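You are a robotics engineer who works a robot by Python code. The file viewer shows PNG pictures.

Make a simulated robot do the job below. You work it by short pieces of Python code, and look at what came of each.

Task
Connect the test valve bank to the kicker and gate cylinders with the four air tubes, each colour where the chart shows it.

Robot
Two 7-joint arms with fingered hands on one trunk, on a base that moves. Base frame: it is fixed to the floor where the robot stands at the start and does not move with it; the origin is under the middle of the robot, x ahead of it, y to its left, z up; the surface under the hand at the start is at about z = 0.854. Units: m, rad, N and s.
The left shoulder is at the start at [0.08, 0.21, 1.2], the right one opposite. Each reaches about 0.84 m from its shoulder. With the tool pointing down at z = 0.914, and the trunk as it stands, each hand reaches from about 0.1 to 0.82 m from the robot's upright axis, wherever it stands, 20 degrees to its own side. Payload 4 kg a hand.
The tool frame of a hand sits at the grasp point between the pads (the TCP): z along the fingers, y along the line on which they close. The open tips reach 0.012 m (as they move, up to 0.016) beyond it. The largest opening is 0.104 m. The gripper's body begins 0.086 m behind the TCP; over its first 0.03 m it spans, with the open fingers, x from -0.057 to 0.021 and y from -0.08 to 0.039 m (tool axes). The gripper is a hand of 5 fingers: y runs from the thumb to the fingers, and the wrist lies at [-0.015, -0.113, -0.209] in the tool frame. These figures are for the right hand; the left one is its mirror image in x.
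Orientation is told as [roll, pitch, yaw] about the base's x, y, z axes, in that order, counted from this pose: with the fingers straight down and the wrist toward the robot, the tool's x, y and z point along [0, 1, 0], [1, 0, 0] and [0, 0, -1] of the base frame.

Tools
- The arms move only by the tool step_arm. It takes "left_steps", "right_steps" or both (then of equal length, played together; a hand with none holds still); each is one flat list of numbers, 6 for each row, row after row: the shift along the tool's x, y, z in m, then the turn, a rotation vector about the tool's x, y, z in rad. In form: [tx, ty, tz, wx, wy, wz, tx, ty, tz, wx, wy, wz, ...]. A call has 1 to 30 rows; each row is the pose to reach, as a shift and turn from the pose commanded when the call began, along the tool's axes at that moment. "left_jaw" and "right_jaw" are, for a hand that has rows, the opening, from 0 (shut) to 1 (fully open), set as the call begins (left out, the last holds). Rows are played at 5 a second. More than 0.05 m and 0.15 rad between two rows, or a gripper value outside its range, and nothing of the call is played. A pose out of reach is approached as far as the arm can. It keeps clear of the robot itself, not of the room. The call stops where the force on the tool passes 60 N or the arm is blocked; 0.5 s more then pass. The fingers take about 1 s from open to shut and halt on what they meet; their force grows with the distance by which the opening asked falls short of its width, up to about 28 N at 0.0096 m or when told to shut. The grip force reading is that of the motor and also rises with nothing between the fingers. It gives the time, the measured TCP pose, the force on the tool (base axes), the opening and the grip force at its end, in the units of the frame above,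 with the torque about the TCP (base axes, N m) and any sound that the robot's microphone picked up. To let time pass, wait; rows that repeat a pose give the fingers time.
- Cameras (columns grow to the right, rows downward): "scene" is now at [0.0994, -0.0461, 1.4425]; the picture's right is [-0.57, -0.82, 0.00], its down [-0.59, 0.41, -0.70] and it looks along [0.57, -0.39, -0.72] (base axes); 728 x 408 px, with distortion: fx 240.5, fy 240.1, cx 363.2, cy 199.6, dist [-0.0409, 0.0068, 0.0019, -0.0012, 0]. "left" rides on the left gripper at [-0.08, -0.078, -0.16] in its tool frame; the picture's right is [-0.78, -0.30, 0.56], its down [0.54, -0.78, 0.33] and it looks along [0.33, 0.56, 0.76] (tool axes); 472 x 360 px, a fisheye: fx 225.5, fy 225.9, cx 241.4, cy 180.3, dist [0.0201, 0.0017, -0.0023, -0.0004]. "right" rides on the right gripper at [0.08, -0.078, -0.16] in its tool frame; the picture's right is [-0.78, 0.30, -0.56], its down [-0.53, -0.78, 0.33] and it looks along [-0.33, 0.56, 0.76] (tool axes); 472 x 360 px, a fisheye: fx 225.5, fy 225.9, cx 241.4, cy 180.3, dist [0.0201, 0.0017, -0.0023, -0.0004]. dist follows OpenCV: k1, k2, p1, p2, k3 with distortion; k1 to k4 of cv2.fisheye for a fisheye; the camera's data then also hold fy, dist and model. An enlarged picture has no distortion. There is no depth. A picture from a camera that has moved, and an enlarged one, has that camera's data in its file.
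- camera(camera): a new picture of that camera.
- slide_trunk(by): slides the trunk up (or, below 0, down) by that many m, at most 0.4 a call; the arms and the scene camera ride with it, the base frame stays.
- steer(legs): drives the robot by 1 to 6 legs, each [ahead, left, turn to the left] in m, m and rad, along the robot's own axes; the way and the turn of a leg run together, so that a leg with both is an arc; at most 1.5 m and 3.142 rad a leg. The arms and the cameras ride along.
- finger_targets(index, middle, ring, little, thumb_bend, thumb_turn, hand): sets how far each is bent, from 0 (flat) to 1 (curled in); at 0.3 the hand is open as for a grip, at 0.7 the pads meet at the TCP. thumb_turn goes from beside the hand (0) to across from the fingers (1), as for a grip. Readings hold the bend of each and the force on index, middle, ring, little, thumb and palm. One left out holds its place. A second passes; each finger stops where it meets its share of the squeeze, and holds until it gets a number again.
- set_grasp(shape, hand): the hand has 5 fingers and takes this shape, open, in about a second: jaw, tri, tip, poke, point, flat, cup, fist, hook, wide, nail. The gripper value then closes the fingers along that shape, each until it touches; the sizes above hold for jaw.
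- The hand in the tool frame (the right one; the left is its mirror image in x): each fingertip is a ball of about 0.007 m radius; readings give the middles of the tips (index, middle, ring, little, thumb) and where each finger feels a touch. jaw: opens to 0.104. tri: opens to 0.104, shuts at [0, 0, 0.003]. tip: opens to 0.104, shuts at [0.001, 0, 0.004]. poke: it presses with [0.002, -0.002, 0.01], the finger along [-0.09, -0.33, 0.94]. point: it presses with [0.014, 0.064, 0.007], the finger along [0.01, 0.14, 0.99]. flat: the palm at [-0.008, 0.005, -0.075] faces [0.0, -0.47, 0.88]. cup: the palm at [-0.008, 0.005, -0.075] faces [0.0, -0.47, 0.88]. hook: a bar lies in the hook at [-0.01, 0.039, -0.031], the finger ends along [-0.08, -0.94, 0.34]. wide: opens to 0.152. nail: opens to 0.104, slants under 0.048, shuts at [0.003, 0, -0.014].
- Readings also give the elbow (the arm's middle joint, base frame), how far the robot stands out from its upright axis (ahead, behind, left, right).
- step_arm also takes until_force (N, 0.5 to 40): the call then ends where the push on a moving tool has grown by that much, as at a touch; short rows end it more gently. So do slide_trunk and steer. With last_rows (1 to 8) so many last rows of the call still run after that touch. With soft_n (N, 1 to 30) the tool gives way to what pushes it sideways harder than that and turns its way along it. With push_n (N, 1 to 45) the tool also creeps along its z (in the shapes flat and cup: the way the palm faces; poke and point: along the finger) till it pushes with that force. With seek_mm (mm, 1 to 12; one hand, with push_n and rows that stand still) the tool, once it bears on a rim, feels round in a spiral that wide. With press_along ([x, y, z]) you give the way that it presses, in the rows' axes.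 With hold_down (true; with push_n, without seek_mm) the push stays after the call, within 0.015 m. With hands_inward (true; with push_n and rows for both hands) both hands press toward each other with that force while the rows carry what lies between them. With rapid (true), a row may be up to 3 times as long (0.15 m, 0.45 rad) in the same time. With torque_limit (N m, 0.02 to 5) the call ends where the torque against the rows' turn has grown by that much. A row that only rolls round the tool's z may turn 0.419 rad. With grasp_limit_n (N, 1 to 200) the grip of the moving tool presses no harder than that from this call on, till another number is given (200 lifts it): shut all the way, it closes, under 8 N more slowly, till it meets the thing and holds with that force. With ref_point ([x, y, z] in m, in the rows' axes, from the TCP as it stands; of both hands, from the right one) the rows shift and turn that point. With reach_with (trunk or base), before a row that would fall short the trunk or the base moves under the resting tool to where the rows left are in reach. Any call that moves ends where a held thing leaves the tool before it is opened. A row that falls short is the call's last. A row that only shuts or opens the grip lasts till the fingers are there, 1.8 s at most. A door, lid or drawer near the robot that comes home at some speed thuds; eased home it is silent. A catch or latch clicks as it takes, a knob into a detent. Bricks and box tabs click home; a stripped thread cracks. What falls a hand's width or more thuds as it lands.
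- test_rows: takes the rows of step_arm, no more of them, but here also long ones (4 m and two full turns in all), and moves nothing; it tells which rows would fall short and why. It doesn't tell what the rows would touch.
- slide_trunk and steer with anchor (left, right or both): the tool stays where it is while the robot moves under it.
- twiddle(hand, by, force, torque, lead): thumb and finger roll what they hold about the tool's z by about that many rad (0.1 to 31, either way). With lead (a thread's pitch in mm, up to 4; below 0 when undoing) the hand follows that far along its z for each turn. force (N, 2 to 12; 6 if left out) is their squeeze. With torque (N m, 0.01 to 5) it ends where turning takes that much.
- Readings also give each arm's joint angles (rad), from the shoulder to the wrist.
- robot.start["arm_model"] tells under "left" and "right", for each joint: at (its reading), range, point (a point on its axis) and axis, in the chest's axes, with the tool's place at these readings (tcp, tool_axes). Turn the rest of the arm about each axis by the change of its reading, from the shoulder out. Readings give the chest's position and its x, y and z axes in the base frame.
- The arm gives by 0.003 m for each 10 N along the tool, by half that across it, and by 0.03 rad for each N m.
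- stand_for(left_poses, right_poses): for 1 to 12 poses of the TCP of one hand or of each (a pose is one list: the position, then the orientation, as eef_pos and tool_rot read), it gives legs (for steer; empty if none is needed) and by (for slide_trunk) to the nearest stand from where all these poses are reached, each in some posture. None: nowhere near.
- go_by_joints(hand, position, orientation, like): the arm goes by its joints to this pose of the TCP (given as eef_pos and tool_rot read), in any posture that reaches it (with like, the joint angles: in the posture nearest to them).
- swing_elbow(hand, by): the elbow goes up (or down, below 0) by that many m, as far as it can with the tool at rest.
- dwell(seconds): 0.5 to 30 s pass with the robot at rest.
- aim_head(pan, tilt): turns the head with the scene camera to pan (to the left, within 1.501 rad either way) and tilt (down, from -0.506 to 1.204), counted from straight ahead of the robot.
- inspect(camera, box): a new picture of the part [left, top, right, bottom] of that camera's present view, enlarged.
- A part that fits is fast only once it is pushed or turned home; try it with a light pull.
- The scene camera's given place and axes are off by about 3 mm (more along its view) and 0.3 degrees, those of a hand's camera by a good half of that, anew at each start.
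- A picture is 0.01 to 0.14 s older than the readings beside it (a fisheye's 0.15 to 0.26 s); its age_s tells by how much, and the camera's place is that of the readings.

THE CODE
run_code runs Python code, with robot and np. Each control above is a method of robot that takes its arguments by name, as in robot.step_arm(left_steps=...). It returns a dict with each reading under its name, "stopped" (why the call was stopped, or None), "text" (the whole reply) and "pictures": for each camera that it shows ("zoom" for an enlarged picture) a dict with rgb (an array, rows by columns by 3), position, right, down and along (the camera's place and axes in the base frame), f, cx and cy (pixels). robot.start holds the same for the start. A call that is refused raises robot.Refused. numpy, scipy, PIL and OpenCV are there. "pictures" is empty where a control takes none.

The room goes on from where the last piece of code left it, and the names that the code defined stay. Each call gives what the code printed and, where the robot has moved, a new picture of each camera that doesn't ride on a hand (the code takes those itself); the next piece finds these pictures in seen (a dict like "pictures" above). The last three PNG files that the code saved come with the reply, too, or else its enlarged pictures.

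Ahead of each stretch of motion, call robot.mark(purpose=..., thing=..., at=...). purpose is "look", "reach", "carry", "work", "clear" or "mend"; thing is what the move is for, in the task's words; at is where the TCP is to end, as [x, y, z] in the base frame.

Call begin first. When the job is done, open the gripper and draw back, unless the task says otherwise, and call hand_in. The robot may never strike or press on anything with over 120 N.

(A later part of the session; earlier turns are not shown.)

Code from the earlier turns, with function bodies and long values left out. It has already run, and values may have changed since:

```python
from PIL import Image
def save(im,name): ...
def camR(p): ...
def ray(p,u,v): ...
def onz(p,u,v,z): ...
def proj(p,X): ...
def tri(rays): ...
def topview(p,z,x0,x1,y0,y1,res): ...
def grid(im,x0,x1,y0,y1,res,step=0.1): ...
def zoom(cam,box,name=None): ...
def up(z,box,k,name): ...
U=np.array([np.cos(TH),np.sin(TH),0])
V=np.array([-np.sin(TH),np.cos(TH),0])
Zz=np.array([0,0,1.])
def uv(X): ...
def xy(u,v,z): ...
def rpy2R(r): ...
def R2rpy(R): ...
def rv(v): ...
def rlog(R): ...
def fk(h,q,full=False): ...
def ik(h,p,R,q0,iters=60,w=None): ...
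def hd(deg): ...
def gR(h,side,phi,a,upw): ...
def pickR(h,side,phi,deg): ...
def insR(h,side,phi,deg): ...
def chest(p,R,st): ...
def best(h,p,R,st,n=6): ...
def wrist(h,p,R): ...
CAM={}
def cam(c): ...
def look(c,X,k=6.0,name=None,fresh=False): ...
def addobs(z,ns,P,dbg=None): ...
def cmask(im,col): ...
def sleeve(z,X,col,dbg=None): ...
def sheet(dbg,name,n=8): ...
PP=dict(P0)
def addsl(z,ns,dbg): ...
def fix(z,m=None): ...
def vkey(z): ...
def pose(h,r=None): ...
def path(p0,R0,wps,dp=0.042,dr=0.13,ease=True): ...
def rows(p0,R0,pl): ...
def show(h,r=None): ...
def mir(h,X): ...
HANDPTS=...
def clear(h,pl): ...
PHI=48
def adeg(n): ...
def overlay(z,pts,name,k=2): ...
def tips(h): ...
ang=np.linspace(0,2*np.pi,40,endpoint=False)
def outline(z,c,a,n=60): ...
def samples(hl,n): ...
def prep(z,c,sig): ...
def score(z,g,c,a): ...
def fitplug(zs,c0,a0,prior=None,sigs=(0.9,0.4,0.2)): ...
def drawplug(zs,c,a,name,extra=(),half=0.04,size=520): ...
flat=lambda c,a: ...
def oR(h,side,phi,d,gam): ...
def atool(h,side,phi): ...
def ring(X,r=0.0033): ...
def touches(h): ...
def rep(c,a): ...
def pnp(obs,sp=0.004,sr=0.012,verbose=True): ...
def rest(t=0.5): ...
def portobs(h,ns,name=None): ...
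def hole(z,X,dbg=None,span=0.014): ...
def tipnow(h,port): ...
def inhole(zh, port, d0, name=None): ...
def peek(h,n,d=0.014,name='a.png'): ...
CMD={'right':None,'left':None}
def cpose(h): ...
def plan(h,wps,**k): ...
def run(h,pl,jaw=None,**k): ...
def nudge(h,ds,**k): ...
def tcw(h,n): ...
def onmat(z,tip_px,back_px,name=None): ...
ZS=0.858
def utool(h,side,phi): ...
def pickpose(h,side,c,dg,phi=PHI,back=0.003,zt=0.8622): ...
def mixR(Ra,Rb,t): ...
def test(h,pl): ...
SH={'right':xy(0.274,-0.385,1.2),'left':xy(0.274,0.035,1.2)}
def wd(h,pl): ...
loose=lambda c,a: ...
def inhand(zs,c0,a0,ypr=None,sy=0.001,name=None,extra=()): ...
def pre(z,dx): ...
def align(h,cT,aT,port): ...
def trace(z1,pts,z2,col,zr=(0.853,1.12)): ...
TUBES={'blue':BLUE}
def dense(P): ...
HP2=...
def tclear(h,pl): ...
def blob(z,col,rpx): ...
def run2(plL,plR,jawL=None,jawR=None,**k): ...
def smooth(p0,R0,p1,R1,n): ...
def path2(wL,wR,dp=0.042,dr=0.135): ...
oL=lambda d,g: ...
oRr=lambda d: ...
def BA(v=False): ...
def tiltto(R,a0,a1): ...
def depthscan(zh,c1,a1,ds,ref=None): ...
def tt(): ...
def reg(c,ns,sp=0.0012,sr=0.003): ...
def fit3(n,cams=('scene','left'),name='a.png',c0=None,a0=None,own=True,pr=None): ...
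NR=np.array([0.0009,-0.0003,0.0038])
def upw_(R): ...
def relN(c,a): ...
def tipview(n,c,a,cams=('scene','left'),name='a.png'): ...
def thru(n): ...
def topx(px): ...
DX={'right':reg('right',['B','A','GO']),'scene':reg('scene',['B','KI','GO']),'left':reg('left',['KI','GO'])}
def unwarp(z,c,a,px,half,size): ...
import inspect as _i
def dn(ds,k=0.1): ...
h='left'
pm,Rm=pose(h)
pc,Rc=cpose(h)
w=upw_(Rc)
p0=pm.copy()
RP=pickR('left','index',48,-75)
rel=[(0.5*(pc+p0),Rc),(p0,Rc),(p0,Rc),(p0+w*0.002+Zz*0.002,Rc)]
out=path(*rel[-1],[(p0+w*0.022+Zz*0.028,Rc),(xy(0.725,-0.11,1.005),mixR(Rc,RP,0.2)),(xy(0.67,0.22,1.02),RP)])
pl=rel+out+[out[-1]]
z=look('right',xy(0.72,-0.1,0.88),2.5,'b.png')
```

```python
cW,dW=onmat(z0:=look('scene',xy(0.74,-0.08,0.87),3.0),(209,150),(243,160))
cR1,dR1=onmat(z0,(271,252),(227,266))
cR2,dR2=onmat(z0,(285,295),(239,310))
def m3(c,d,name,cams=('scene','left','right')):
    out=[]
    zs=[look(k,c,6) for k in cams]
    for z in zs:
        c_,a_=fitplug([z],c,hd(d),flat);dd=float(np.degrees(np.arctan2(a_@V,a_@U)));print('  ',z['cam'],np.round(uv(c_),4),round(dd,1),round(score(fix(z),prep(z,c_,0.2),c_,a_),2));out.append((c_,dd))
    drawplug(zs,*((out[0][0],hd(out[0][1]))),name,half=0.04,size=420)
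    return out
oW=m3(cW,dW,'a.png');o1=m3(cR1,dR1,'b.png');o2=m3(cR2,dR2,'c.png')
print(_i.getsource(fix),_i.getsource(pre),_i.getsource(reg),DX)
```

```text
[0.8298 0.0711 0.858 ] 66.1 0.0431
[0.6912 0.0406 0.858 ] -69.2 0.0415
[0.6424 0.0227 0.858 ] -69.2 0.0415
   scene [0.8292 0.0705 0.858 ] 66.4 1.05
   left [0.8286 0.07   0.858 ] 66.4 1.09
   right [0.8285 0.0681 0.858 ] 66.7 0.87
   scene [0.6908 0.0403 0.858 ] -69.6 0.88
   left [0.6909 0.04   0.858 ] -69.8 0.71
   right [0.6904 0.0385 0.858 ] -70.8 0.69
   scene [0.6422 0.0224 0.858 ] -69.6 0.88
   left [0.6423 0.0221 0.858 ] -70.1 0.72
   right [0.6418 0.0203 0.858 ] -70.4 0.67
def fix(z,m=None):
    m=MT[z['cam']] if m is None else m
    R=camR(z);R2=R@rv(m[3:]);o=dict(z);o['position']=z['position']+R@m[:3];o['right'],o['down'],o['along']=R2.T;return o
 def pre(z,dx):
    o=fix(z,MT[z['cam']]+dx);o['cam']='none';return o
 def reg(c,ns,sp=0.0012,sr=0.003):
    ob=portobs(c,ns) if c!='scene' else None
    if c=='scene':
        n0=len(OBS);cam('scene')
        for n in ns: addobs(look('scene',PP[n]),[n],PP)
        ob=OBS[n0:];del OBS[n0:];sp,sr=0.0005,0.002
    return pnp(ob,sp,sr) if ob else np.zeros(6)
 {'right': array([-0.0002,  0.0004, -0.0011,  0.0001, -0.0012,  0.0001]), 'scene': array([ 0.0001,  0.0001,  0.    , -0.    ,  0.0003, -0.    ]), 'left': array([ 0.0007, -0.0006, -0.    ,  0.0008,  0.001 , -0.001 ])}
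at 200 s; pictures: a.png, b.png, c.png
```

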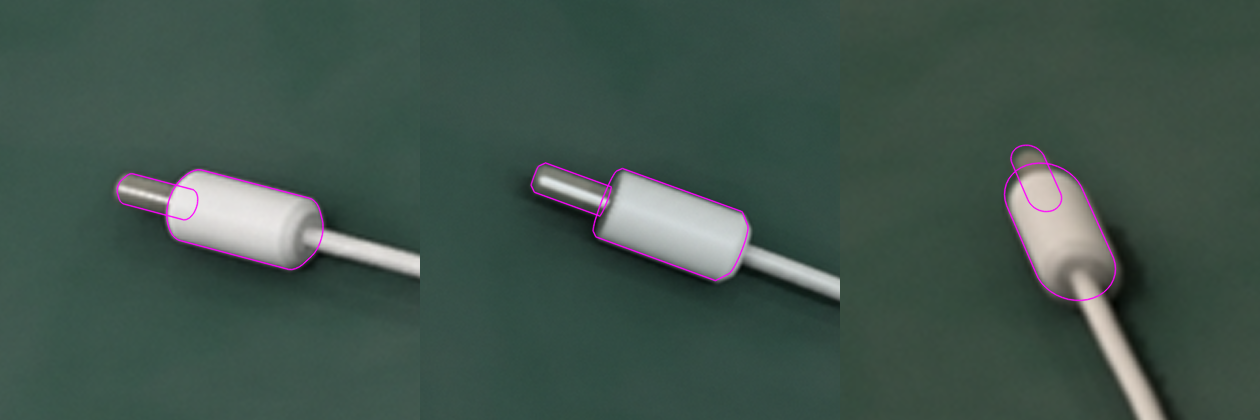

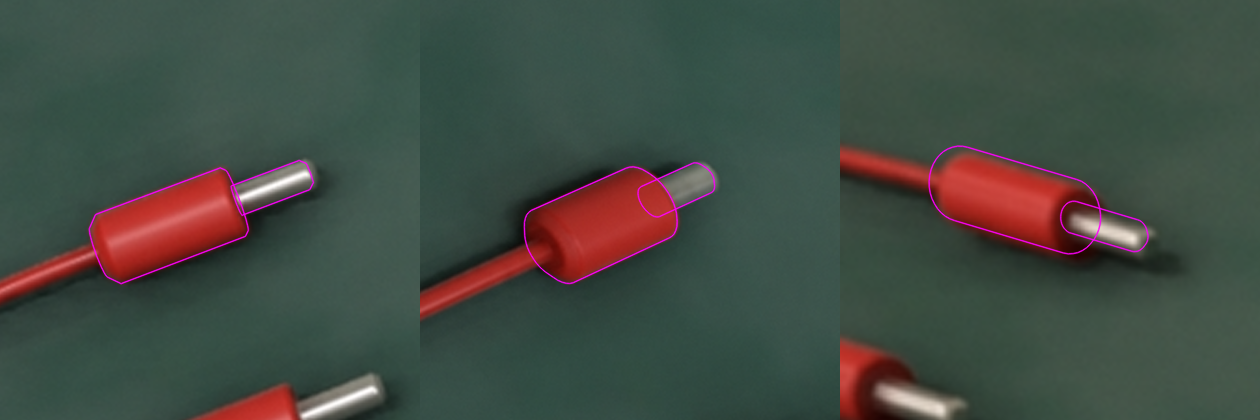

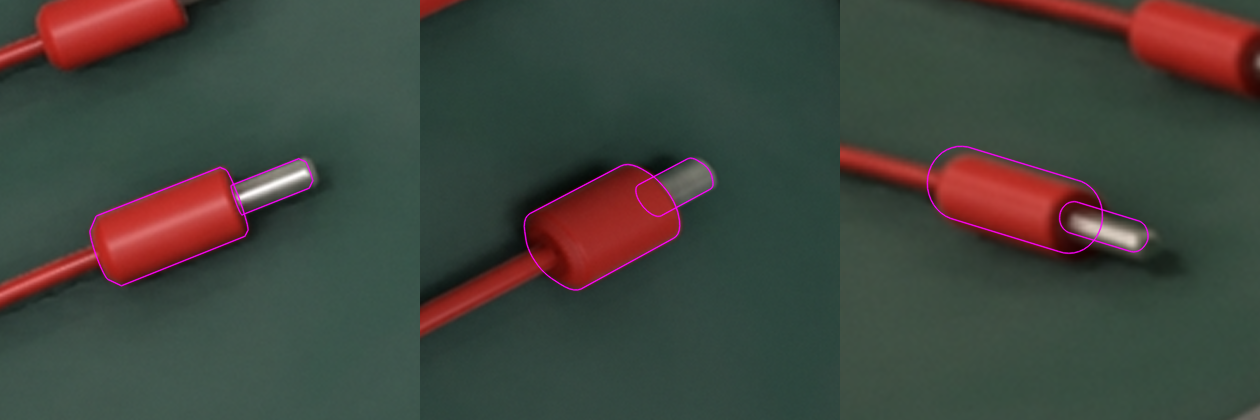

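```python
h='right';cW=0.5*(oW[0][0]+oW[1][0]);dW=66.4
cR1=0.5*(o1[0][0]+o1[1][0]);cR2=0.5*(o2[0][0]+o2[1][0]);dR1=-69.7;dR2=-69.8
PH=48
pg,Rg=pickpose(h,'index',cW,dW,PH,back=0.003,zt=0.861)
pc,Rc=cpose(h)
print('turn',np.degrees(np.linalg.norm(rlog(Rc.T@Rg))))
pl=plan(h,[(xy(0.69,-0.25,1.07),mixR(Rc,Rg,0.45)),(xy(0.805,0.02,0.965),mixR(Rc,Rg,0.92)),(pg+Zz*0.03,Rg)]);pl+=[pl[-1]]*2
clear(h,pl);tclear(h,pl);wd(h,pl);print(test(h,pl+[(pg,Rg)]))
clear(h,[(pg,Rg)])
for ps in (170,185,200,215,230):
    Ri=insR(h,'index',PH,ps);pi_=PP['GO']+Zz*0.016-Ri@NR
    print('psi',ps);clear(h,[(pi_-Zz*0.004,Ri)]);tclear(h,[(pi_-Zz*0.004,Ri)]);wd(h,[(pi_,Ri)])
    print(robot.test_rows(right_steps=rows(pc,Rc,[(pi_,Ri)]))['text'][:300])
```

```text
turn 45.14352968766341
20 rows {'table': (0.042, 'litDIP', 17), 'wall': (0.163, 'idxPIP', 19), 'chart': (0.065, 'litMCP', 9), 'valves': (0.12, 'litDIP', 12), 'cyl': (0.094, 'wrist', 19)}
 tube blue (0.08, 'idxtip', 5)
 tube yellow (0.102, 'thtip', 5)
wrist-shoulder [0.37, 0.35, 0.33, 0.31, 0.3, 0.3, 0.3, 0.31, 0.32, 0.34, 0.36, 0.39, 0.42, 0.45, 0.48, 0.51, 0.54, 0.55, 0.55, 0.55]
every row is in reach
right fingertips at the last pose, as now bent (base frame): [[0.815, -0.227, 0.859], [0.77, -0.241, 0.891], [0.755, -0.251, 0.886], [0.746, -0.259, 0.883], [0.784, -0.199, 0.859]]
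1 rows {'table': (0.012, 'litDIP', 0), 'wall': (0.163, 'idxPIP', 0), 'chart': (0.221, 'wrist', 0), 'valves': (0.105, 'wrist', 0), 'cyl': (0.069, 'wrist', 0)}
psi 170
1 rows {'table': (0.075, 'idxPIP', 0), 'wall': (0.451, 'litDIP', 0), 'chart': (0.23, 'litDIP', 0), 'valves': (0.098, 'idxPIP', 0), 'cyl': (0.018, 'idxPIP', 0)}
 tube blue (0.012, 'idxtip', 0)
 tube yellow (0.056, 'thIP', 0)
wrist-shoulder [0.19]
every row is in reach
right fingertips at the last pose, as now bent (base frame): [[0.461, -0.438, 0.924], [0.421, -0.442, 0.965], [0.424, -0.449, 0.982], [0.425, -0.45, 0.994], [0.44, -0.474, 0.924]]
psi 185
1 rows {'table': (0.075, 'idxPIP', 0), 'wall': (0.452, 'litDIP', 0), 'chart': (0.231, 'litDIP', 0), 'valves': (0.105, 'midDIP', 0), 'cyl': (0.021, 'idxPIP', 0)}
 tube blue (0.015, 'thtip', 0)
 tube yellow (0.048, 'thumb', 0)
wrist-shoulder [0.21]
every row is in reach
right fingertips at the last pose, as now bent (base frame): [[0.456, -0.436, 0.924], [0.419, -0.45, 0.965], [0.423, -0.456, 0.982], [0.425, -0.457, 0.994], [0.445, -0.476, 0.924]]
psi 200
1 rows {'table': (0.075, 'idxPIP', 0), 'wall': (0.453, 'litDIP', 0), 'chart': (0.232, 'litDIP', 0), 'valves': (0.108, 'midDIP', 0), 'cyl': (0.025, 'idxPIP', 0)}
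 tube blue (0.014, 'thtip', 0)
 tube yellow (0.033, 'thumb', 0)
wrist-shoulder [0.24]
every row is in reach
right fingertips at the last pose, as now bent (base frame): [[0.451, -0.435, 0.924], [0.418, -0.459, 0.965], [0.424, -0.463, 0.982], [0.426, -0.464, 0.994], [0.45, -0.476, 0.924]]
psi 215
1 rows {'table': (0.075, 'idxPIP', 0), 'wall': (0.448, 'thumb', 0), 'chart': (0.227, 'thumb', 0), 'valves': (0.095, 'thumb', 0), 'cyl': (0.028, 'idxPIP', 0)}
 tube blue (0.015, 'thtip', 0)
 tube yellow (0.019, 'thumb', 0)
wrist-shoulder [0.29]
every row is in reach
right fingertips at the last pose, as now bent (base frame): [[0.446, -0.436, 0.924], [0.42, -0.467, 0.965], [0.427, -0.469, 0.982], [0.429, -0.47, 0.994], [0.456, -0.476, 0.924]]
psi 230
1 rows {'table': (0.075, 'idxPIP', 0), 'wall': (0.401, 'wrist', 0), 'chart': (0.18, 'wrist', 0), 'valves': (0.081, 'thumb', 0), 'cyl': (0.029, 'idxPIP', 0)}
 tube blue (0.015, 'thtip', 0)
 tube yellow (0.013, 'thumb', 0)
wrist-shoulder [0.33]
every row is in reach
right fingertips at the last pose, as now bent (base frame): [[0.441, -0.438, 0.924], [0.424, -0.474, 0.965], [0.431, -0.475, 0.982], [0.433, -0.475, 0.995], [0.461, -0.474, 0.924]]
at 200 s; pictures: scene
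```

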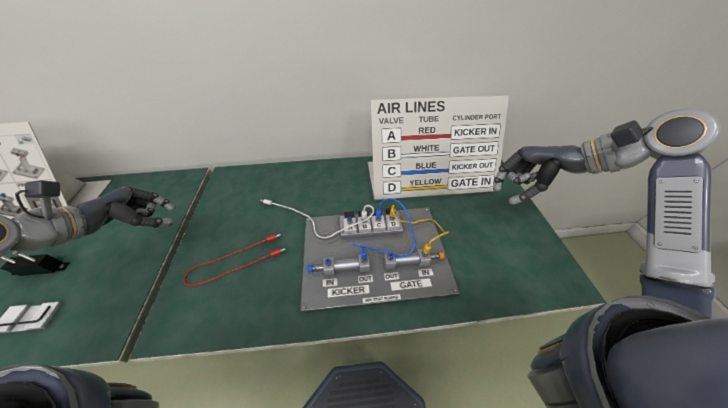

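```python
robot.mark(purpose='reach',thing='free end of the white tube',at=list(map(float,pg)))
run(h,pl,jaw=0.25)
zr=look('right',cW,4);zsn=look('scene',cW,6);zl=look('left',cW,6)
for z in (zr,zl):
    c_,a_=fitplug([z],cW,hd(dW),flat);dd=float(np.degrees(np.arctan2(a_@V,a_@U)));print(z['cam'],np.round(uv(c_),4),round(dd,1),round(score(fix(z),prep(z,c_,0.2),c_,a_),2))
    if z is zr: cWr,dWr=c_,dd
drawplug([zsn,zr,zl],cW,hd(dW),'a.png',half=0.06,size=480)
```

```text
t 205.4 stop: None uv [0.8241 0.0664 0.8923] F [ 0.5 -0.  -0.1] T [0.0, -0.02, 0.02] w 0.0287 g 0.0 ff [0.0, 0.0, 0.0, 0.0, 0.0, 0.0]
  tips [-0.0004, 0.02, 0.004] [-0.0006, -0.021, 0.0027] q [-0.41, 1.101, -1.133, 0.714, 0.159, -0.857, 2.044] elb [ 0.5214 -0.2959  1.0538]
  >> left_mean force: [-0.1, 0.02, 0.03]
  >> right_mean force: [-0.06, -0.1, -0.01]
  >> right joints allow a turn about the tool's z of: [0.698, -1.745]
  meas-cmd [-2.9  1.7  1.3] [-6.  1.  6.]
right [0.8288 0.0701 0.858 ] 66.8 0.9
left [0.828 0.071 0.858] 66.2 0.85
at 205 s; pictures: scene, a.png
```

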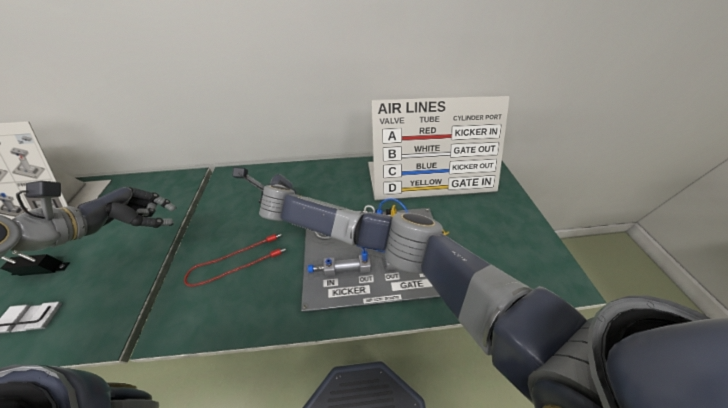

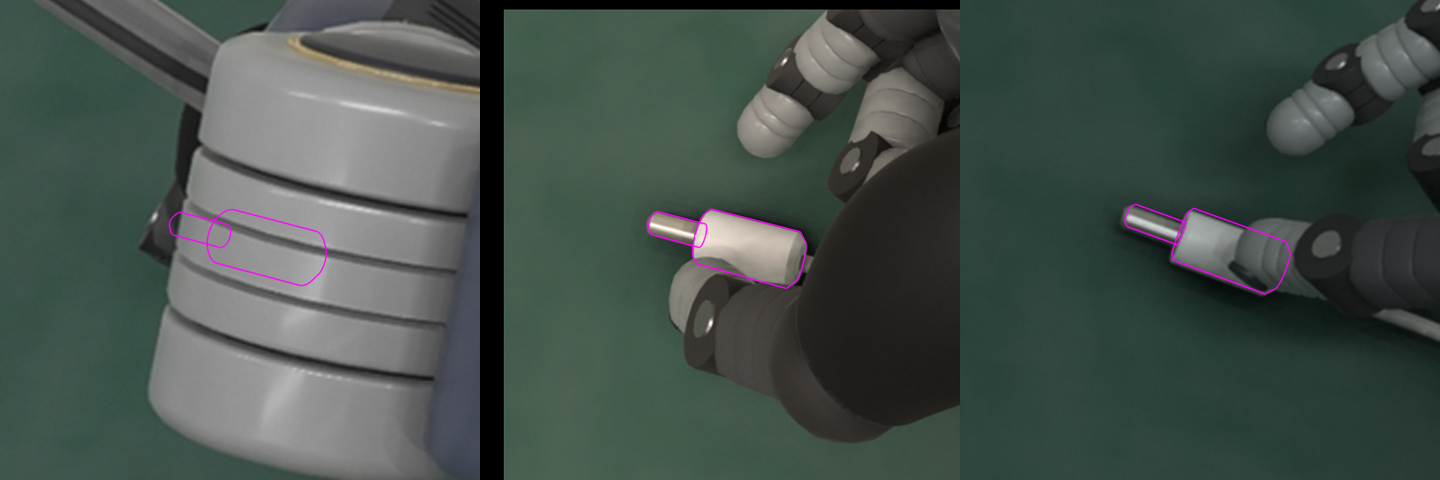

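```python
off=pose(h)[0]-cpose(h)[0]
pg,Rg=pickpose(h,'index',cWr,66.6,PH,back=0.003,zt=0.861)
pt=pg-off*np.array([0.7,0.7,0.7])
run(h,[(pt+Zz*0.019,Rg),(pt+Zz*0.006,Rg),(pt+Zz*0.001,Rg),(pt,Rg),(pt,Rg),(pt,Rg)])
p,R=pose(h);at=atool(h,'index',PH);ut=utool(h,'index',PH)
zr=look('right',cW,4);zl=look('left',cW,6)
c_,a_=fitplug([zr],cW,hd(dW),flat);print(uv(c_),uv(a_));relN(c_,a_)
ct=R.T@(c_-p)-NR;print('rel N along/y/up',np.round([ct@at*1000,ct[1]*1000,ct@ut*1000],1))
def tipring(z):
    ex=[]
    for t in tips(h):
        vd=t-z['position'];vd/=np.linalg.norm(vd);e1=np.cross(vd,Zz);e1/=np.linalg.norm(e1);e2=np.cross(vd,e1);ex.append(t+0.0065*(np.cos(ang)[:,None]*e1+np.sin(ang)[:,None]*e2))
    return ex
def tv(zs,c,a,name,half=0.04,extra=[]):
    ims=[]
    for z in zs:
        drawplug([z],c,a,'tmp.jpg',tipring(z)+extra,half,size=520);ims.append(np.array(Image.open('tmp.jpg')))
    save(np.hstack(ims),name)
tv([zr,zl],c_,a_,'a.png')
print([np.round(uv(t),4) for t in tips(h)])
```

```text
t 207.0 stop: None uv [0.8266 0.0654 0.8609] F [-0.1 -0.3  0.9] T [0.05, 0.05, 0.01] w 0.0246 g 0.1 ff [1.5, 0.0, 0.0, 0.0, 1.9, 0.1]
  tips [0.0016, 0.0127, 0.0013] [0.0006, -0.0135, 0.0011] q [-0.435, 1.082, -1.166, 0.625, 0.145, -0.775, 2.093] elb [ 0.5197 -0.2945  1.0524]
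  >> left_mean force: [0.0, -0.39, -0.19]
  >> right_mean force: [-0.39, -0.22, 1.53]
  >> right_touch: [[0.0006, 0.0071, 0.0021], -, -, -, [-0.0012, -0.0081, 0.004]]
  >> right joints allow a turn about the tool's z of: [0.524, -1.571]
  meas-cmd [-2.4  2.1  0.8] [-6.  3.  3.]
[0.83   0.0696 0.858 ] [ 0.3889  0.9213 -0.    ]
axis rel. neutral: deep -0.0 y 1.7 pinch above centre 2.0
rel N along/y/up [ 2.   1.7 -0.6]
[array([0.8391, 0.0623, 0.861 ]), array([0.8147, 0.0718, 0.8605])]
at 207 s; pictures: scene, a.png
```

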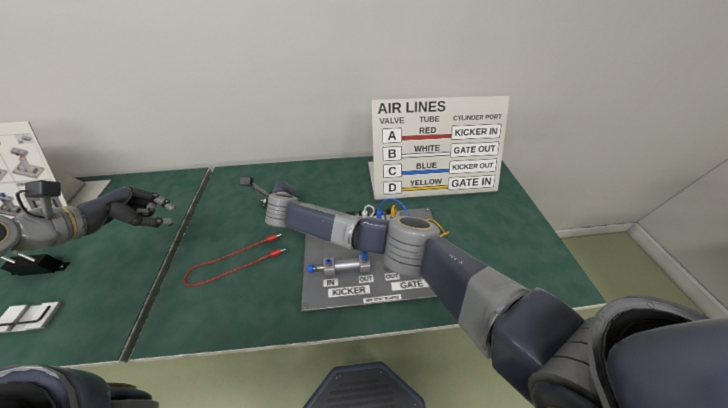

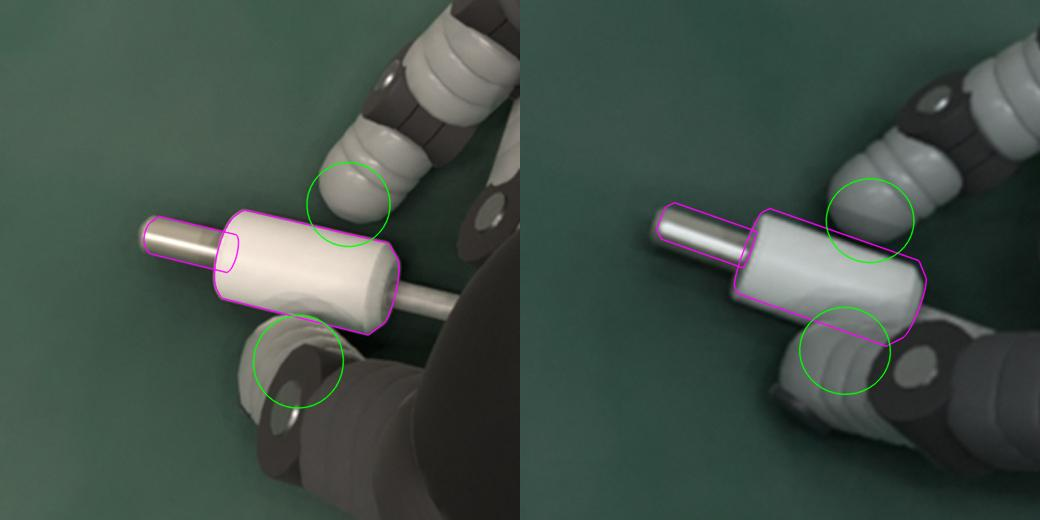

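```python
r=robot.camera(camera='right');print(r['text'][:1500]);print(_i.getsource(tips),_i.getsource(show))
CAM.clear()
zr=look('right',cW,4);zl=look('left',cW,6)
tv([zr,zl],c_,a_,'a.png')
```

```text
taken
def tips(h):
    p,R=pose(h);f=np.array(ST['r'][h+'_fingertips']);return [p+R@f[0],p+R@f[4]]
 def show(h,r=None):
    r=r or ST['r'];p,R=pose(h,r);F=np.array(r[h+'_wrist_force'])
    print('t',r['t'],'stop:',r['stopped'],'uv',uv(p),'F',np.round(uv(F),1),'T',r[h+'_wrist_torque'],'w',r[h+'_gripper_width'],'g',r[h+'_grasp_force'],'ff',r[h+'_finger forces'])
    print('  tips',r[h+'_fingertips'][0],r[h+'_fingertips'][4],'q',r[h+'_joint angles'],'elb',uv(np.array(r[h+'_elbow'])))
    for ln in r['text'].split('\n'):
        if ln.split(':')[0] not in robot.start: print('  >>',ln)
at 207 s; pictures: a.png
```

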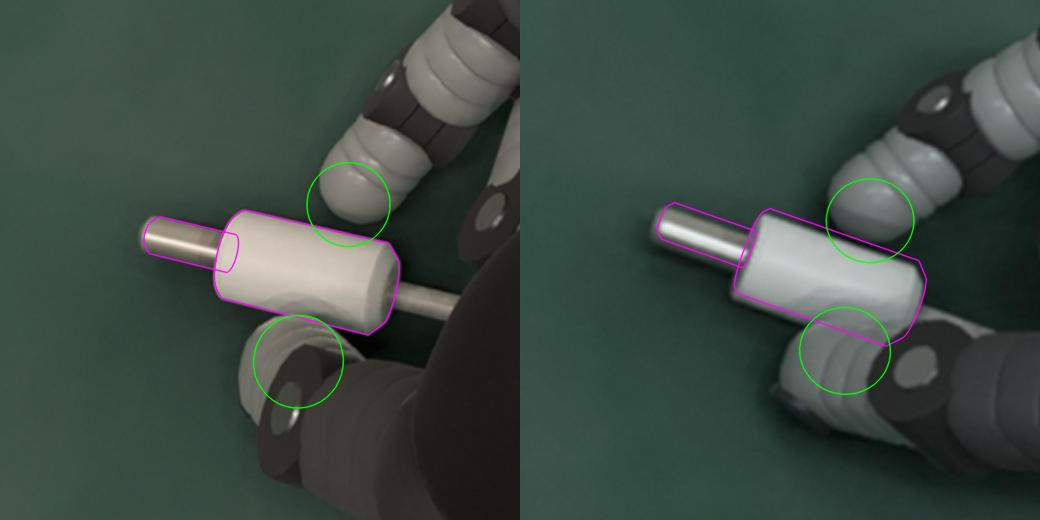

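```python
rest(0.5);show(h)
p,R=pose(h)
zr=look('right',cW,4);zl=look('left',cW,6)
c_,a_=fitplug([zr],cW,hd(dW),flat);print(uv(c_),uv(a_));relN(c_,a_)
tv([zr,zl],c_,a_,'a.png')
print([np.round(uv(t),4) for t in tips(h)])
```

```text
t 207.8 stop: None uv [0.8284 0.064  0.8616] F [ 1.  -0.4  2.8] T [0.01, 0.05, 0.0] w 0.026 g 0.0 ff [0.0, 0.0, 0.1, 0.0, 2.8, 0.0]
  tips [-0.0007, 0.0194, 0.0036] [0.0015, -0.0231, 0.0032] q [-0.433, 1.084, -1.166, 0.628, 0.147, -0.777, 2.091] elb [ 0.5208 -0.2919  1.0514]
  >> left_mean force: [-0.03, 0.11, -0.12]
  >> right_mean force: [0.64, -1.4, 2.99]
  >> right_touch: [-, -, -, -, [-0.0046, -0.0252, 0.0118]]
[0.8291 0.0704 0.858 ] [0.3859 0.9225 0.0002]
axis rel. neutral: deep 0.0 y -1.6 pinch above centre 3.0
[array([0.847 , 0.0581, 0.8585]), array([0.8085, 0.0761, 0.8602])]
at 208 s; pictures: scene, a.png
```

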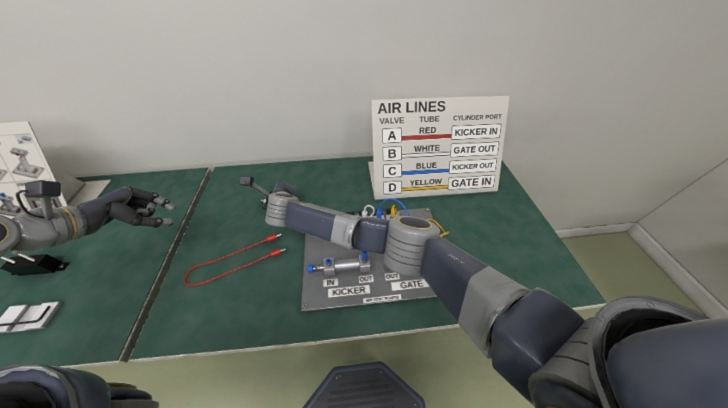

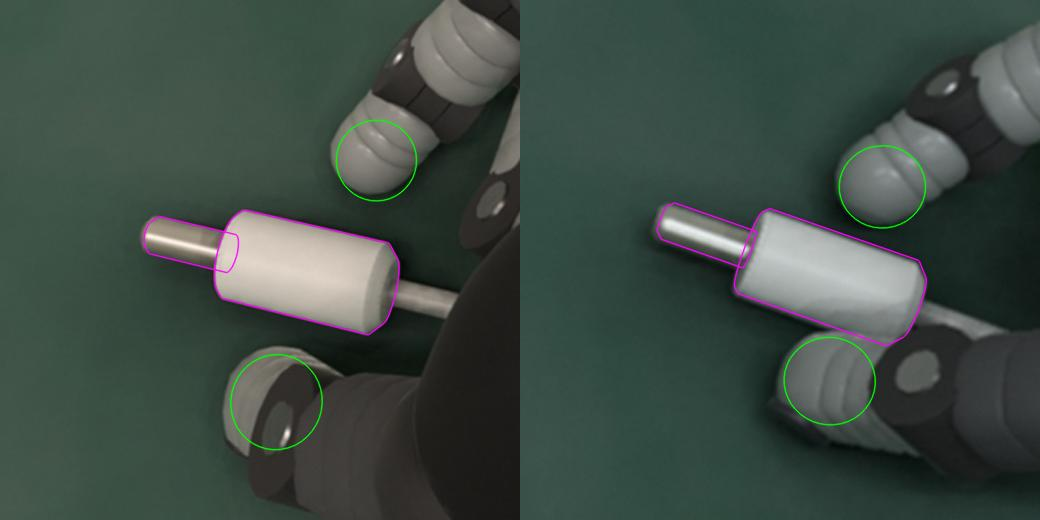

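```python
pc,Rc=cpose(h)
run(h,[(pc,Rc)]*7,jaw=0.0,grasp_limit_n=10)
p,R=pose(h)
zr=look('right',cW,4);zl=look('left',cW,6)
c_,a_=fitplug([zr],cW,hd(dW),flat);print(uv(c_),uv(a_));relN(c_,a_)
cT,aT=inhand([zr,zl],R.T@(c_-p),R.T@a_)
relN(p+R@cT,R@aT)
tv([zr,zl],p+R@cT,R@aT,'a.png')
print([np.round(uv(t),4) for t in tips(h)])
```

```text
t 210.1 stop: None uv [0.8269 0.0639 0.8621] F [-1.4  0.1  2.9] T [0.0, -0.01, -0.01] w 0.007 g 9.9 ff [9.9, 0.1, 0.0, 0.1, 9.9, 0.0]
  tips [0.0013, 0.0103, 0.0034] [0.0008, -0.013, 0.0028] q [-0.435, 1.082, -1.166, 0.627, 0.145, -0.775, 2.094] elb [ 0.5208 -0.2919  1.0514]
  >> left_mean force: [-0.05, 0.0, 0.09]
  >> right_mean force: [-0.2, -0.16, 2.79]
  >> right_touch: [[0.0009, 0.0053, 0.0052], -, -, -, [0.0011, -0.0077, 0.0035]]
  >> right joints allow a turn about the tool's z of: [0.524, -1.571]
  meas-cmd [-2.1  0.5  2. ] [-5.  1.  3.]
[0.8268 0.07   0.858 ] [0.3859 0.9225 0.0005]
axis rel. neutral: deep 0.0 y -2.2 pinch above centre 2.4
centre along 6.0 y -1.9 up -5.2  axis y -0.027 up 0.038 score [np.float64(0.73), np.float64(0.75)] touch up/y/along [array([-3.3,  5.3,  4.1]), array([-1.9, -7.7,  3.2])]
axis rel. neutral: deep -0.1 y -1.5 pinch above centre 2.7
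[array([0.8376, 0.0628, 0.8604]), array([0.8159, 0.0713, 0.8605])]
at 210 s; pictures: scene, a.png
```

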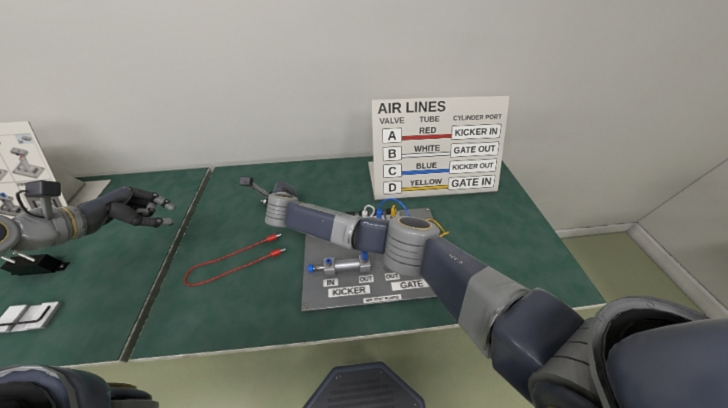

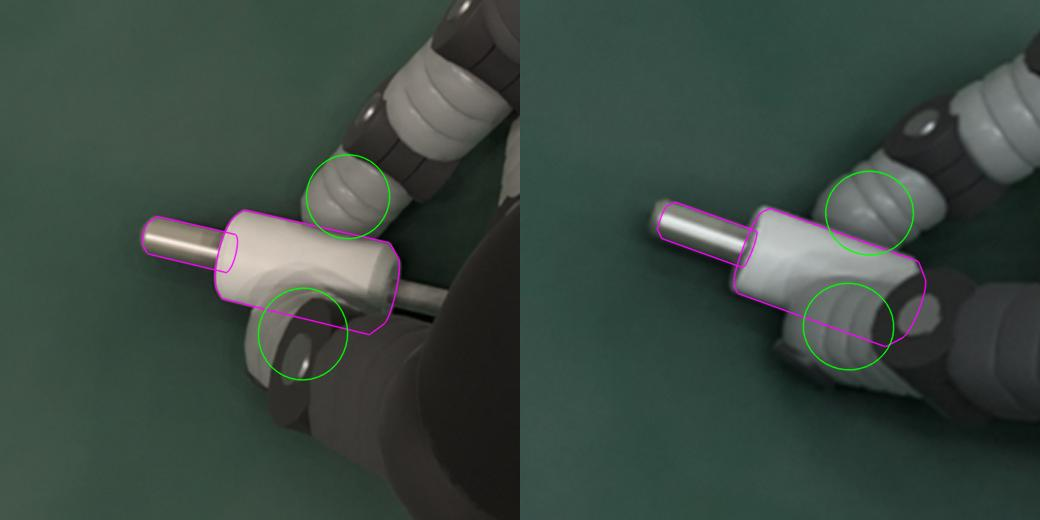

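```python
pc,Rc=cpose(h);pL,RL=cpose('left')
PS=195
Ri=insR(h,'index',PH,PS);ph_=PP['GO']+Zz*0.016-Ri@(cT+0.027*aT)
wR=[(pc+Zz*0.035-hd(dW)*0.008,oR(h,'index',PH,70,6)),
    (xy(0.745,-0.005,0.975),oR(h,'index',PH,98,35)),
    (xy(0.635,-0.135,1.035),oR(h,'index',PH,145,66)),
    (xy(0.583,-0.258,1.015),oR(h,'index',PH,188,87)),
    (ph_,Ri)]
RV=pickR('left','index',48,-95);pV=xy(0.607,0.07,0.955)
wL=[(pL,RL),(pL,RL),(pL+(pV-pL)*0.2,mixR(RL,RV,0.2)),(pL+(pV-pL)*0.85,mixR(RL,RV,0.85)),(pV,RV)]
plL,plR=path2(wL,wR,dp=0.042,dr=0.14)
plL+= [plL[-1]]*2;plR+=[plR[-1]]*2
print(len(plR));clear(h,plR);tclear(h,plR);wd(h,plR);clear('left',plL)
print(run2(plL[:30],plR[:30],test=True))
dm=[min(np.linalg.norm((a[0]+a[1]@mir('left',x))-(b[0]+b[1]@mir('right',y)))-r1-r2 for x,r1 in HP2.values() for y,r2 in HP2.values()) for a,b in zip(plL,plR)];print(np.round(dm,2))
print([round(float(np.linalg.norm(x[0]-PP['B'])),2) for x in plR])
```

```text
24
24 rows {'table': (0.035, 'litDIP', 0), 'wall': (0.16, 'idxPIP', 0), 'chart': (0.187, 'litMCP', 10), 'valves': (0.118, 'flange', 0), 'cyl': (0.055, 'idxPIP', 21)}
 tube blue (0.038, 'idxDIP', 21)
 tube yellow (0.053, 'th2', 23)
wrist-shoulder [0.56, 0.55, 0.54, 0.53, 0.51, 0.5, 0.48, 0.46, 0.44, 0.42, 0.39, 0.36, 0.33, 0.3, 0.28, 0.25, 0.22, 0.2, 0.19, 0.19, 0.21, 0.21, 0.21, 0.21]
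24 rows {'table': (0.106, 'litDIP', 21), 'wall': (0.316, 'idxPIP', 6), 'chart': (0.372, 'idxPIP', 21), 'valves': (0.238, 'idxPIP', 21), 'cyl': (0.16, 'idxPIP', 21)}
every row is in reach
left fingertips at the last pose, as now bent (base frame): [[0.61, -0.15, 0.952], [0.604, -0.103, 0.984], [0.609, -0.085, 0.98], [0.612, -0.073, 0.977], [0.571, -0.131, 0.953]]
right fingertips at the last pose, as now bent (base frame): [[0.449, -0.443, 0.953], [0.408, -0.452, 1.001], [0.414, -0.455, 1.018], [0.419, -0.457, 1.03], [0.447, -0.466, 0.953]]
[0.15 0.15 0.16 0.16 0.17 0.16 0.16 0.17 0.18 0.19 0.22 0.24 0.26 0.27 0.28 0.29 0.29 0.3  0.31 0.31 0.31 0.31 0.31 0.31]
[0.31, 0.3, 0.29, 0.27, 0.26, 0.24, 0.23, 0.22, 0.2, 0.19, 0.19, 0.18, 0.17, 0.17, 0.16, 0.16, 0.16, 0.16, 0.16, 0.16, 0.15, 0.14, 0.14, 0.14]
at 210 s; pictures: scene
```

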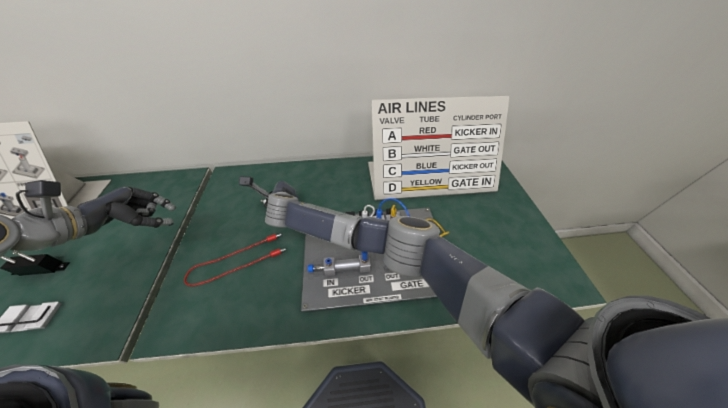

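```python
robot.mark(purpose='carry',thing='white tube to GATE OUT',at=list(map(float,ph_)))
run2(plL,plR)
z=look('scene',xy(0.63,-0.2,0.9),3.0,'a.png')
save(cam('right')['rgb'],'b.png')
z=look('left',xy(0.63,-0.2,0.92),2.5,'c.png')
```

```text
t 215.8 stop: None uv [0.6039 0.0693 0.9542] F [-0.3  0.1  0.9] T [0.01, -0.02, 0.01] w 0.0273 g 0.0 ff [0.0, 0.0, 0.0, 0.0, 0.0, 0.0]
  tips [0.0005, 0.0212, 0.0038] [-0.0007, -0.0228, 0.0029] q [1.73, 0.915, -1.513, 1.901, 1.597, -1.119, 0.168] elb [0.2181 0.2658 1.0183]
  >> left_mean force: [0.12, -0.12, -0.02]
  >> right_mean force: [-0.1, -0.02, -0.11]
  >> right_touch: [[0.0003, 0.0056, 0.0057], -, -, -, [-0.0003, -0.0075, 0.0054]]
  >> left joints allow a turn about the tool's z of: [2.967, -3.316]
  >> right joints allow a turn about the tool's z of: [0.698, -1.047]
t 215.8 stop: None uv [ 0.5746 -0.2757  0.9561] F [-0.6 -0.2 -0.5] T [0.03, 0.01, -0.01] w 0.0076 g 4.7 ff [4.1, 0.0, 0.0, 0.0, 4.1, 0.0]
  tips [0.0013, 0.0103, 0.0034] [0.0008, -0.013, 0.0028] q [1.412, 1.314, -1.953, 2.283, 1.339, -0.468, -1.33] elb [ 0.3015 -0.6766  1.1308]
  >> left_mean force: [0.12, -0.12, -0.02]
  >> right_mean force: [-0.1, -0.02, -0.11]
  >> right_touch: [[0.0003, 0.0056, 0.0057], -, -, -, [-0.0003, -0.0075, 0.0054]]
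  >> left joints allow a turn about the tool's z of: [2.967, -3.316]
  >> right joints allow a turn about the tool's z of: [0.698, -1.047]
at 216 s; pictures: scene, a.png, b.png, c.png
```

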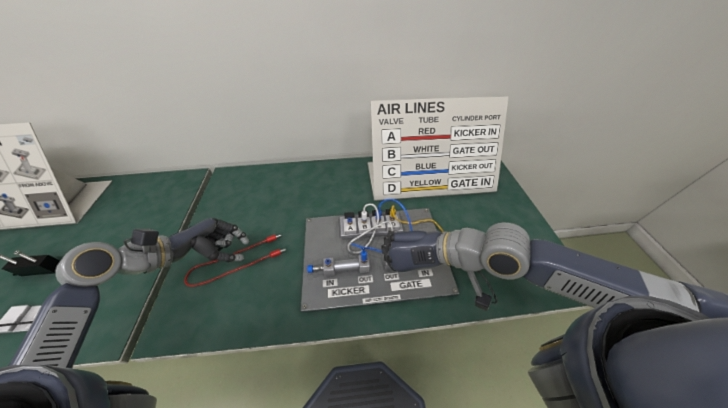

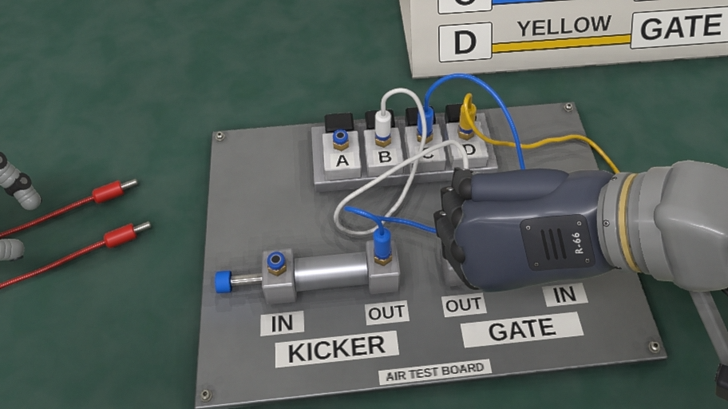

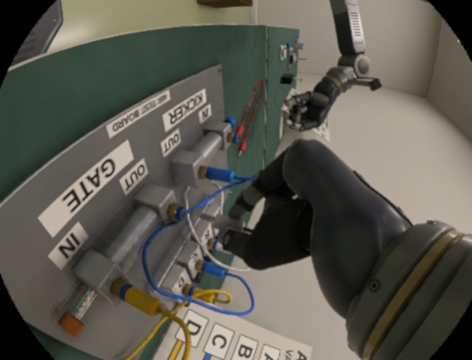

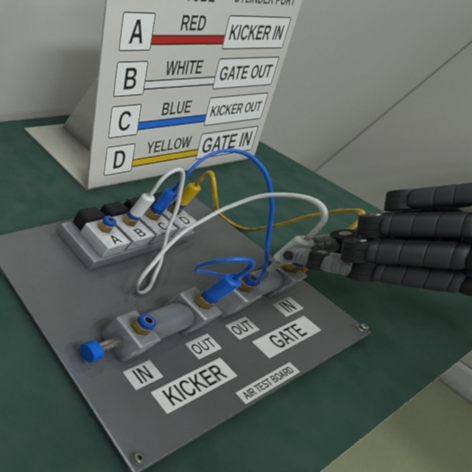

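```python
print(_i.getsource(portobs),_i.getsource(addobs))
zl=look('left',PP['GO']+[0,0,0.015],6);zr=look('right',PP['GO']+[0,0,0.015],4)
p,R=pose(h)
drawplug([zl,zr],p+R@cT,R@aT,'a.png',[ring(PP['GO'])],0.045,size=700)
```

```text
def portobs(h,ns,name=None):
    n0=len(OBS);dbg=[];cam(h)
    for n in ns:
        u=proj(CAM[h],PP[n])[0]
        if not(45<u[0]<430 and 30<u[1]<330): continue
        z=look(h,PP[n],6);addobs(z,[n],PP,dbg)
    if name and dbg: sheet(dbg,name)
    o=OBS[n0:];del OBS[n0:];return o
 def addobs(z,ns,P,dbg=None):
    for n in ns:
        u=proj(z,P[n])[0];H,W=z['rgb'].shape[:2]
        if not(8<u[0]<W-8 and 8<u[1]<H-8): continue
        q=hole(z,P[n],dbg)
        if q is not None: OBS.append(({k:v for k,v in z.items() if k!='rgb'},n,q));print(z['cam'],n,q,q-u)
at 216 s; pictures: a.png
```

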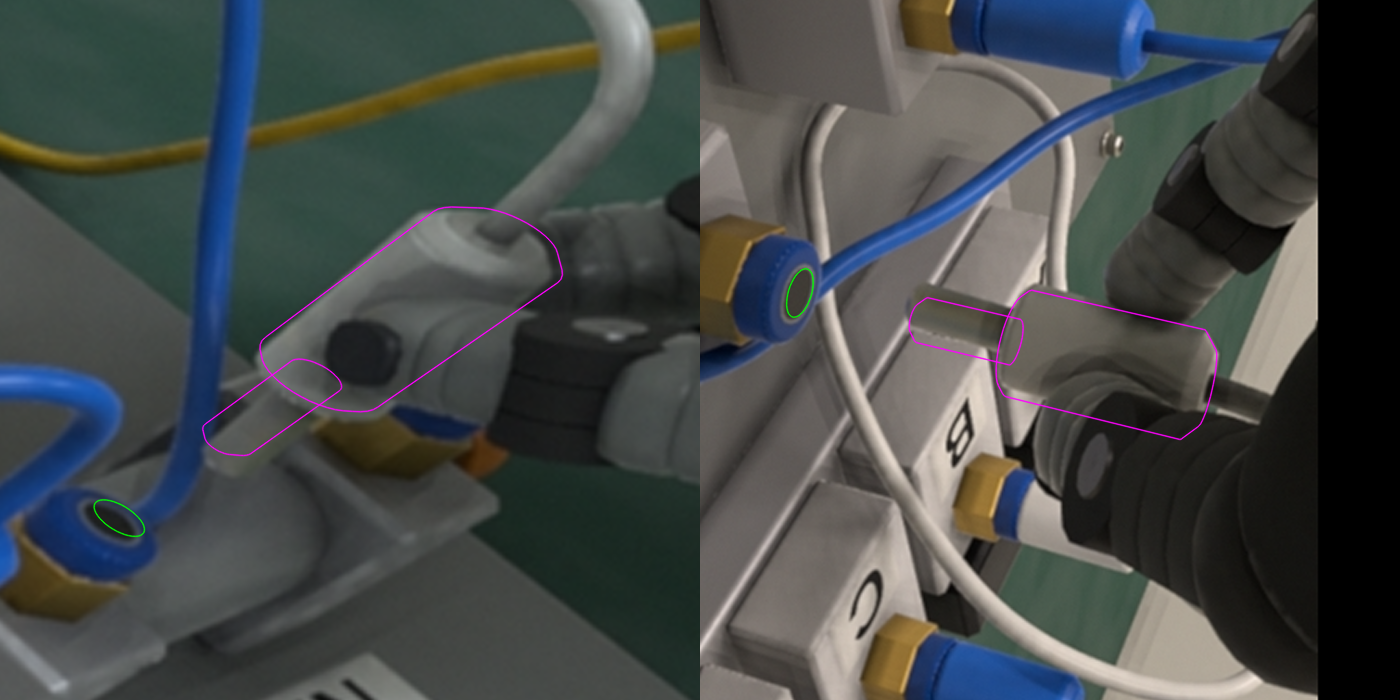

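```python
DX['left']=reg('left',['GO','KI','A']);DX['right']=reg('right',['GO','KI']);print(DX)
c,a=fit3('GO',cams=('left','right'),name='a.png')
relN(c,a)
for cc in ('left','right'):
    z=pre(look(cc,c+0.008*a,6),DX[cc]);print(cc,round(score(fix(z),prep(z,c,0.2),c,a),2))
```

```text
left GO [186.1695 234.2693] [-6.8674 -1.5978]
left KI [194.8038 219.0373] [-7.8937 -1.8087]
left A [200.2653 251.3967] [-6.609  -0.9197]
pnp [-0.1 -0.7 -0.3  1.2  1.8  1.4] res mm [[0.04, 0.06], [-0.04, -0.06], [-0.0, -0.02]]
right GO [239.7427 228.8248] [-11.1951   3.6529]
right KI [229.555  243.9867] [-6.9982  1.3516]
pnp [ 0.1 -0.2 -0.6  0.6  1.2  0.8] res mm [[-0.04, 0.01], [0.05, -0.02]]
{'right': array([ 0.0001, -0.0002, -0.0006,  0.0006,  0.0012,  0.0008]), 'scene': array([ 0.0001,  0.0001,  0.    , -0.    ,  0.0003, -0.    ]), 'left': array([-0.0001, -0.0007, -0.0003,  0.0012,  0.0018,  0.0014])}
tip-port [-1.8  1.8 17.3] centre-port [ 1.   2.4 44.1] axis [-0.102 -0.021 -0.995]
axis rel. neutral: deep -3.0 y -1.1 pinch above centre 2.1
left 0.55
right 0.5
at 216 s; pictures: a.png
```

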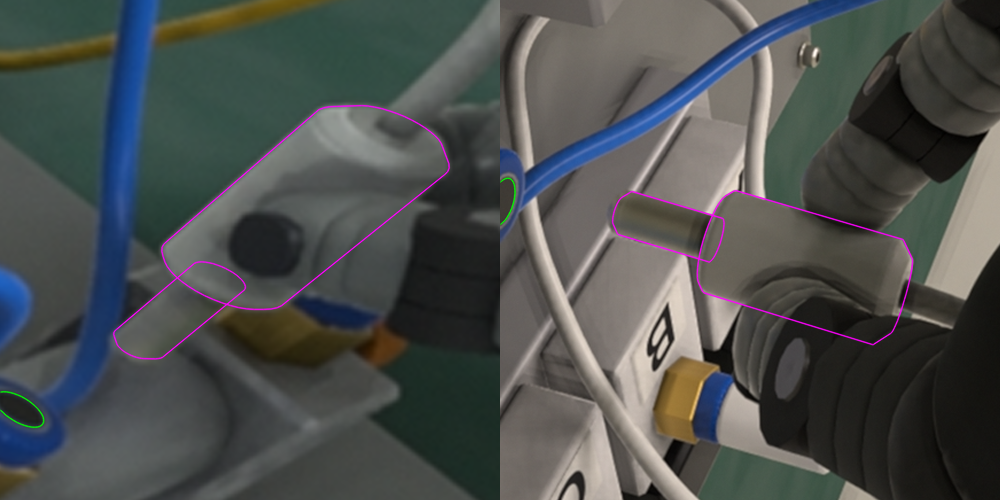

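```python
p,R=pose(h);cT=R.T@(c-p);aT=R.T@a
CMD[h]=None
A_=align(h,cT,aT,PP['GO'])
robot.mark(purpose='carry',thing='white tube to GATE OUT',at=list(map(float,A_(-0.005)[0])))
pm=0.5*(p+A_(0.002)[0])
run(h,[(pm,mixR(R,A_(0)[1],0.6)),A_(0.004),A_(0.002),A_(0.002),A_(0.002)])
print(tipnow(h,PP['GO']))
DX['right']=reg('right',['KI']) if 0 else DX['right']
c,a=fit3('GO',cams=('left','right'),name='a.png')
relN(c,a)
```

```text
t 217.0 stop: None uv [ 0.5713 -0.2786  0.94  ] F [-0.2  0.5  0.1] T [0.01, -0.05, 0.0] w 0.0076 g 4.6 ff [4.2, 0.1, 0.0, 0.0, 4.0, 0.0]
  tips [0.0013, 0.0103, 0.0034] [0.0008, -0.013, 0.0028] q [1.499, 1.258, -2.108, 2.269, 1.26, -0.332, -1.478] elb [ 0.2753 -0.675   1.116 ]
  >> left_mean force: [0.29, 0.64, -0.36]
  >> right_mean force: [0.06, 0.06, 0.03]
  >> right_touch: [[0.0005, 0.0048, 0.0064], -, -, -, [-0.0004, -0.0076, 0.0048]]
  >> right joints allow a turn about the tool's z of: [0.873, -3.316]
  meas-cmd [-1.8 -0.4 -0.4] [-3.  2.  1.]
[-1.9 -0.5  1.6]
tip-port [-0.2  0.9  1.3] centre-port [-0.2  0.6 28.3] axis [-0.001  0.009 -1.   ]
axis rel. neutral: deep -4.9 y -0.5 pinch above centre 2.4
at 217 s; pictures: scene, a.png
```

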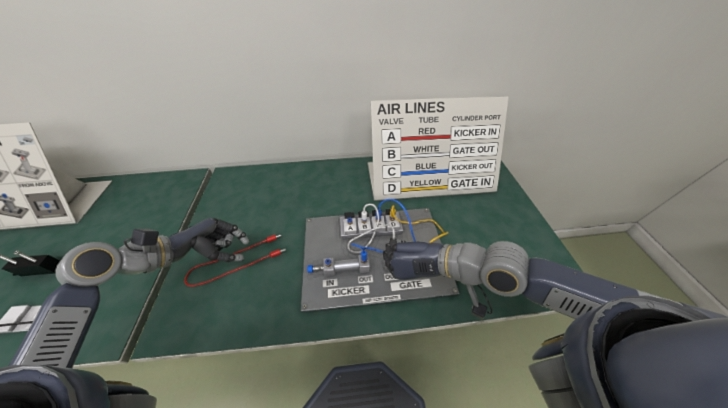

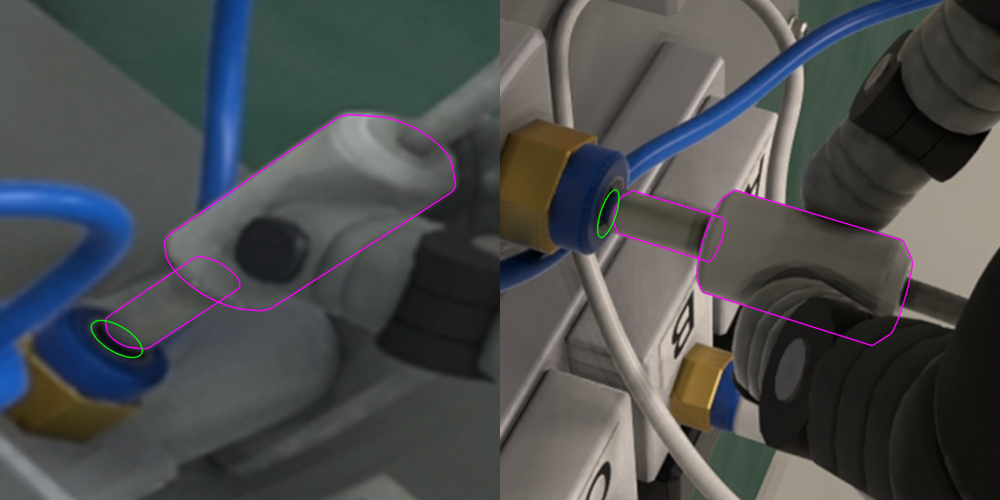

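```python
robot.mark(purpose='work',thing='white tube into GATE OUT',at=list(map(float,cpose(h)[0]-Zz*0.016)))
nudge(h,[(0.1,-0.6,-1.5),(0.1,-0.6,-4.5),(0.1,-0.6,-7.5),(0.1,-0.6,-9),(0.1,-0.6,-9),(0.1,-0.6,-9)])
c,a=fit3('GO',cams=('left','right'),name='a.png',c0=c-Zz*0.008,a0=-Zz)
relN(c,a);print(touches(h))
tipview('GO',c,a,('left','right'),'b.png')
```

```text
t 218.6 stop: None uv [ 0.5692 -0.2785  0.9331] F [-0.8 -0.2  3.8] T [0.03, -0.01, -0.03] w 0.0063 g 10.0 ff [9.1, 0.1, 0.0, 0.1, 8.2, 0.0]
  tips [0.0007, 0.0089, 0.004] [-0.0009, -0.0113, 0.0031] q [1.504, 1.25, -2.142, 2.257, 1.251, -0.309, -1.499] elb [ 0.272  -0.6731  1.1166]
  >> left_mean force: [-0.03, 0.14, -0.06]
  >> right_mean force: [-0.4, 0.45, 3.54]
  >> right_touch: [[-0.0003, 0.0062, 0.0056], -, -, -, [-0.0006, -0.0079, 0.0054]]
  >> right joints allow a turn about the tool's z of: [0.873, -3.316]
  meas-cmd [-4.   0.3  1.7] [-1.  1.  0.]
tip-port [-0.6  3.6 -4.5] centre-port [-1.2  0.5 22.3] axis [ 0.022  0.116 -0.993]
axis rel. neutral: deep -5.8 y -1.2 pinch above centre 1.6
[array([-0.0003,  0.0062,  0.0056]), array([-0.0006, -0.0079,  0.0054])]
at 219 s; pictures: scene, a.png, b.png
```

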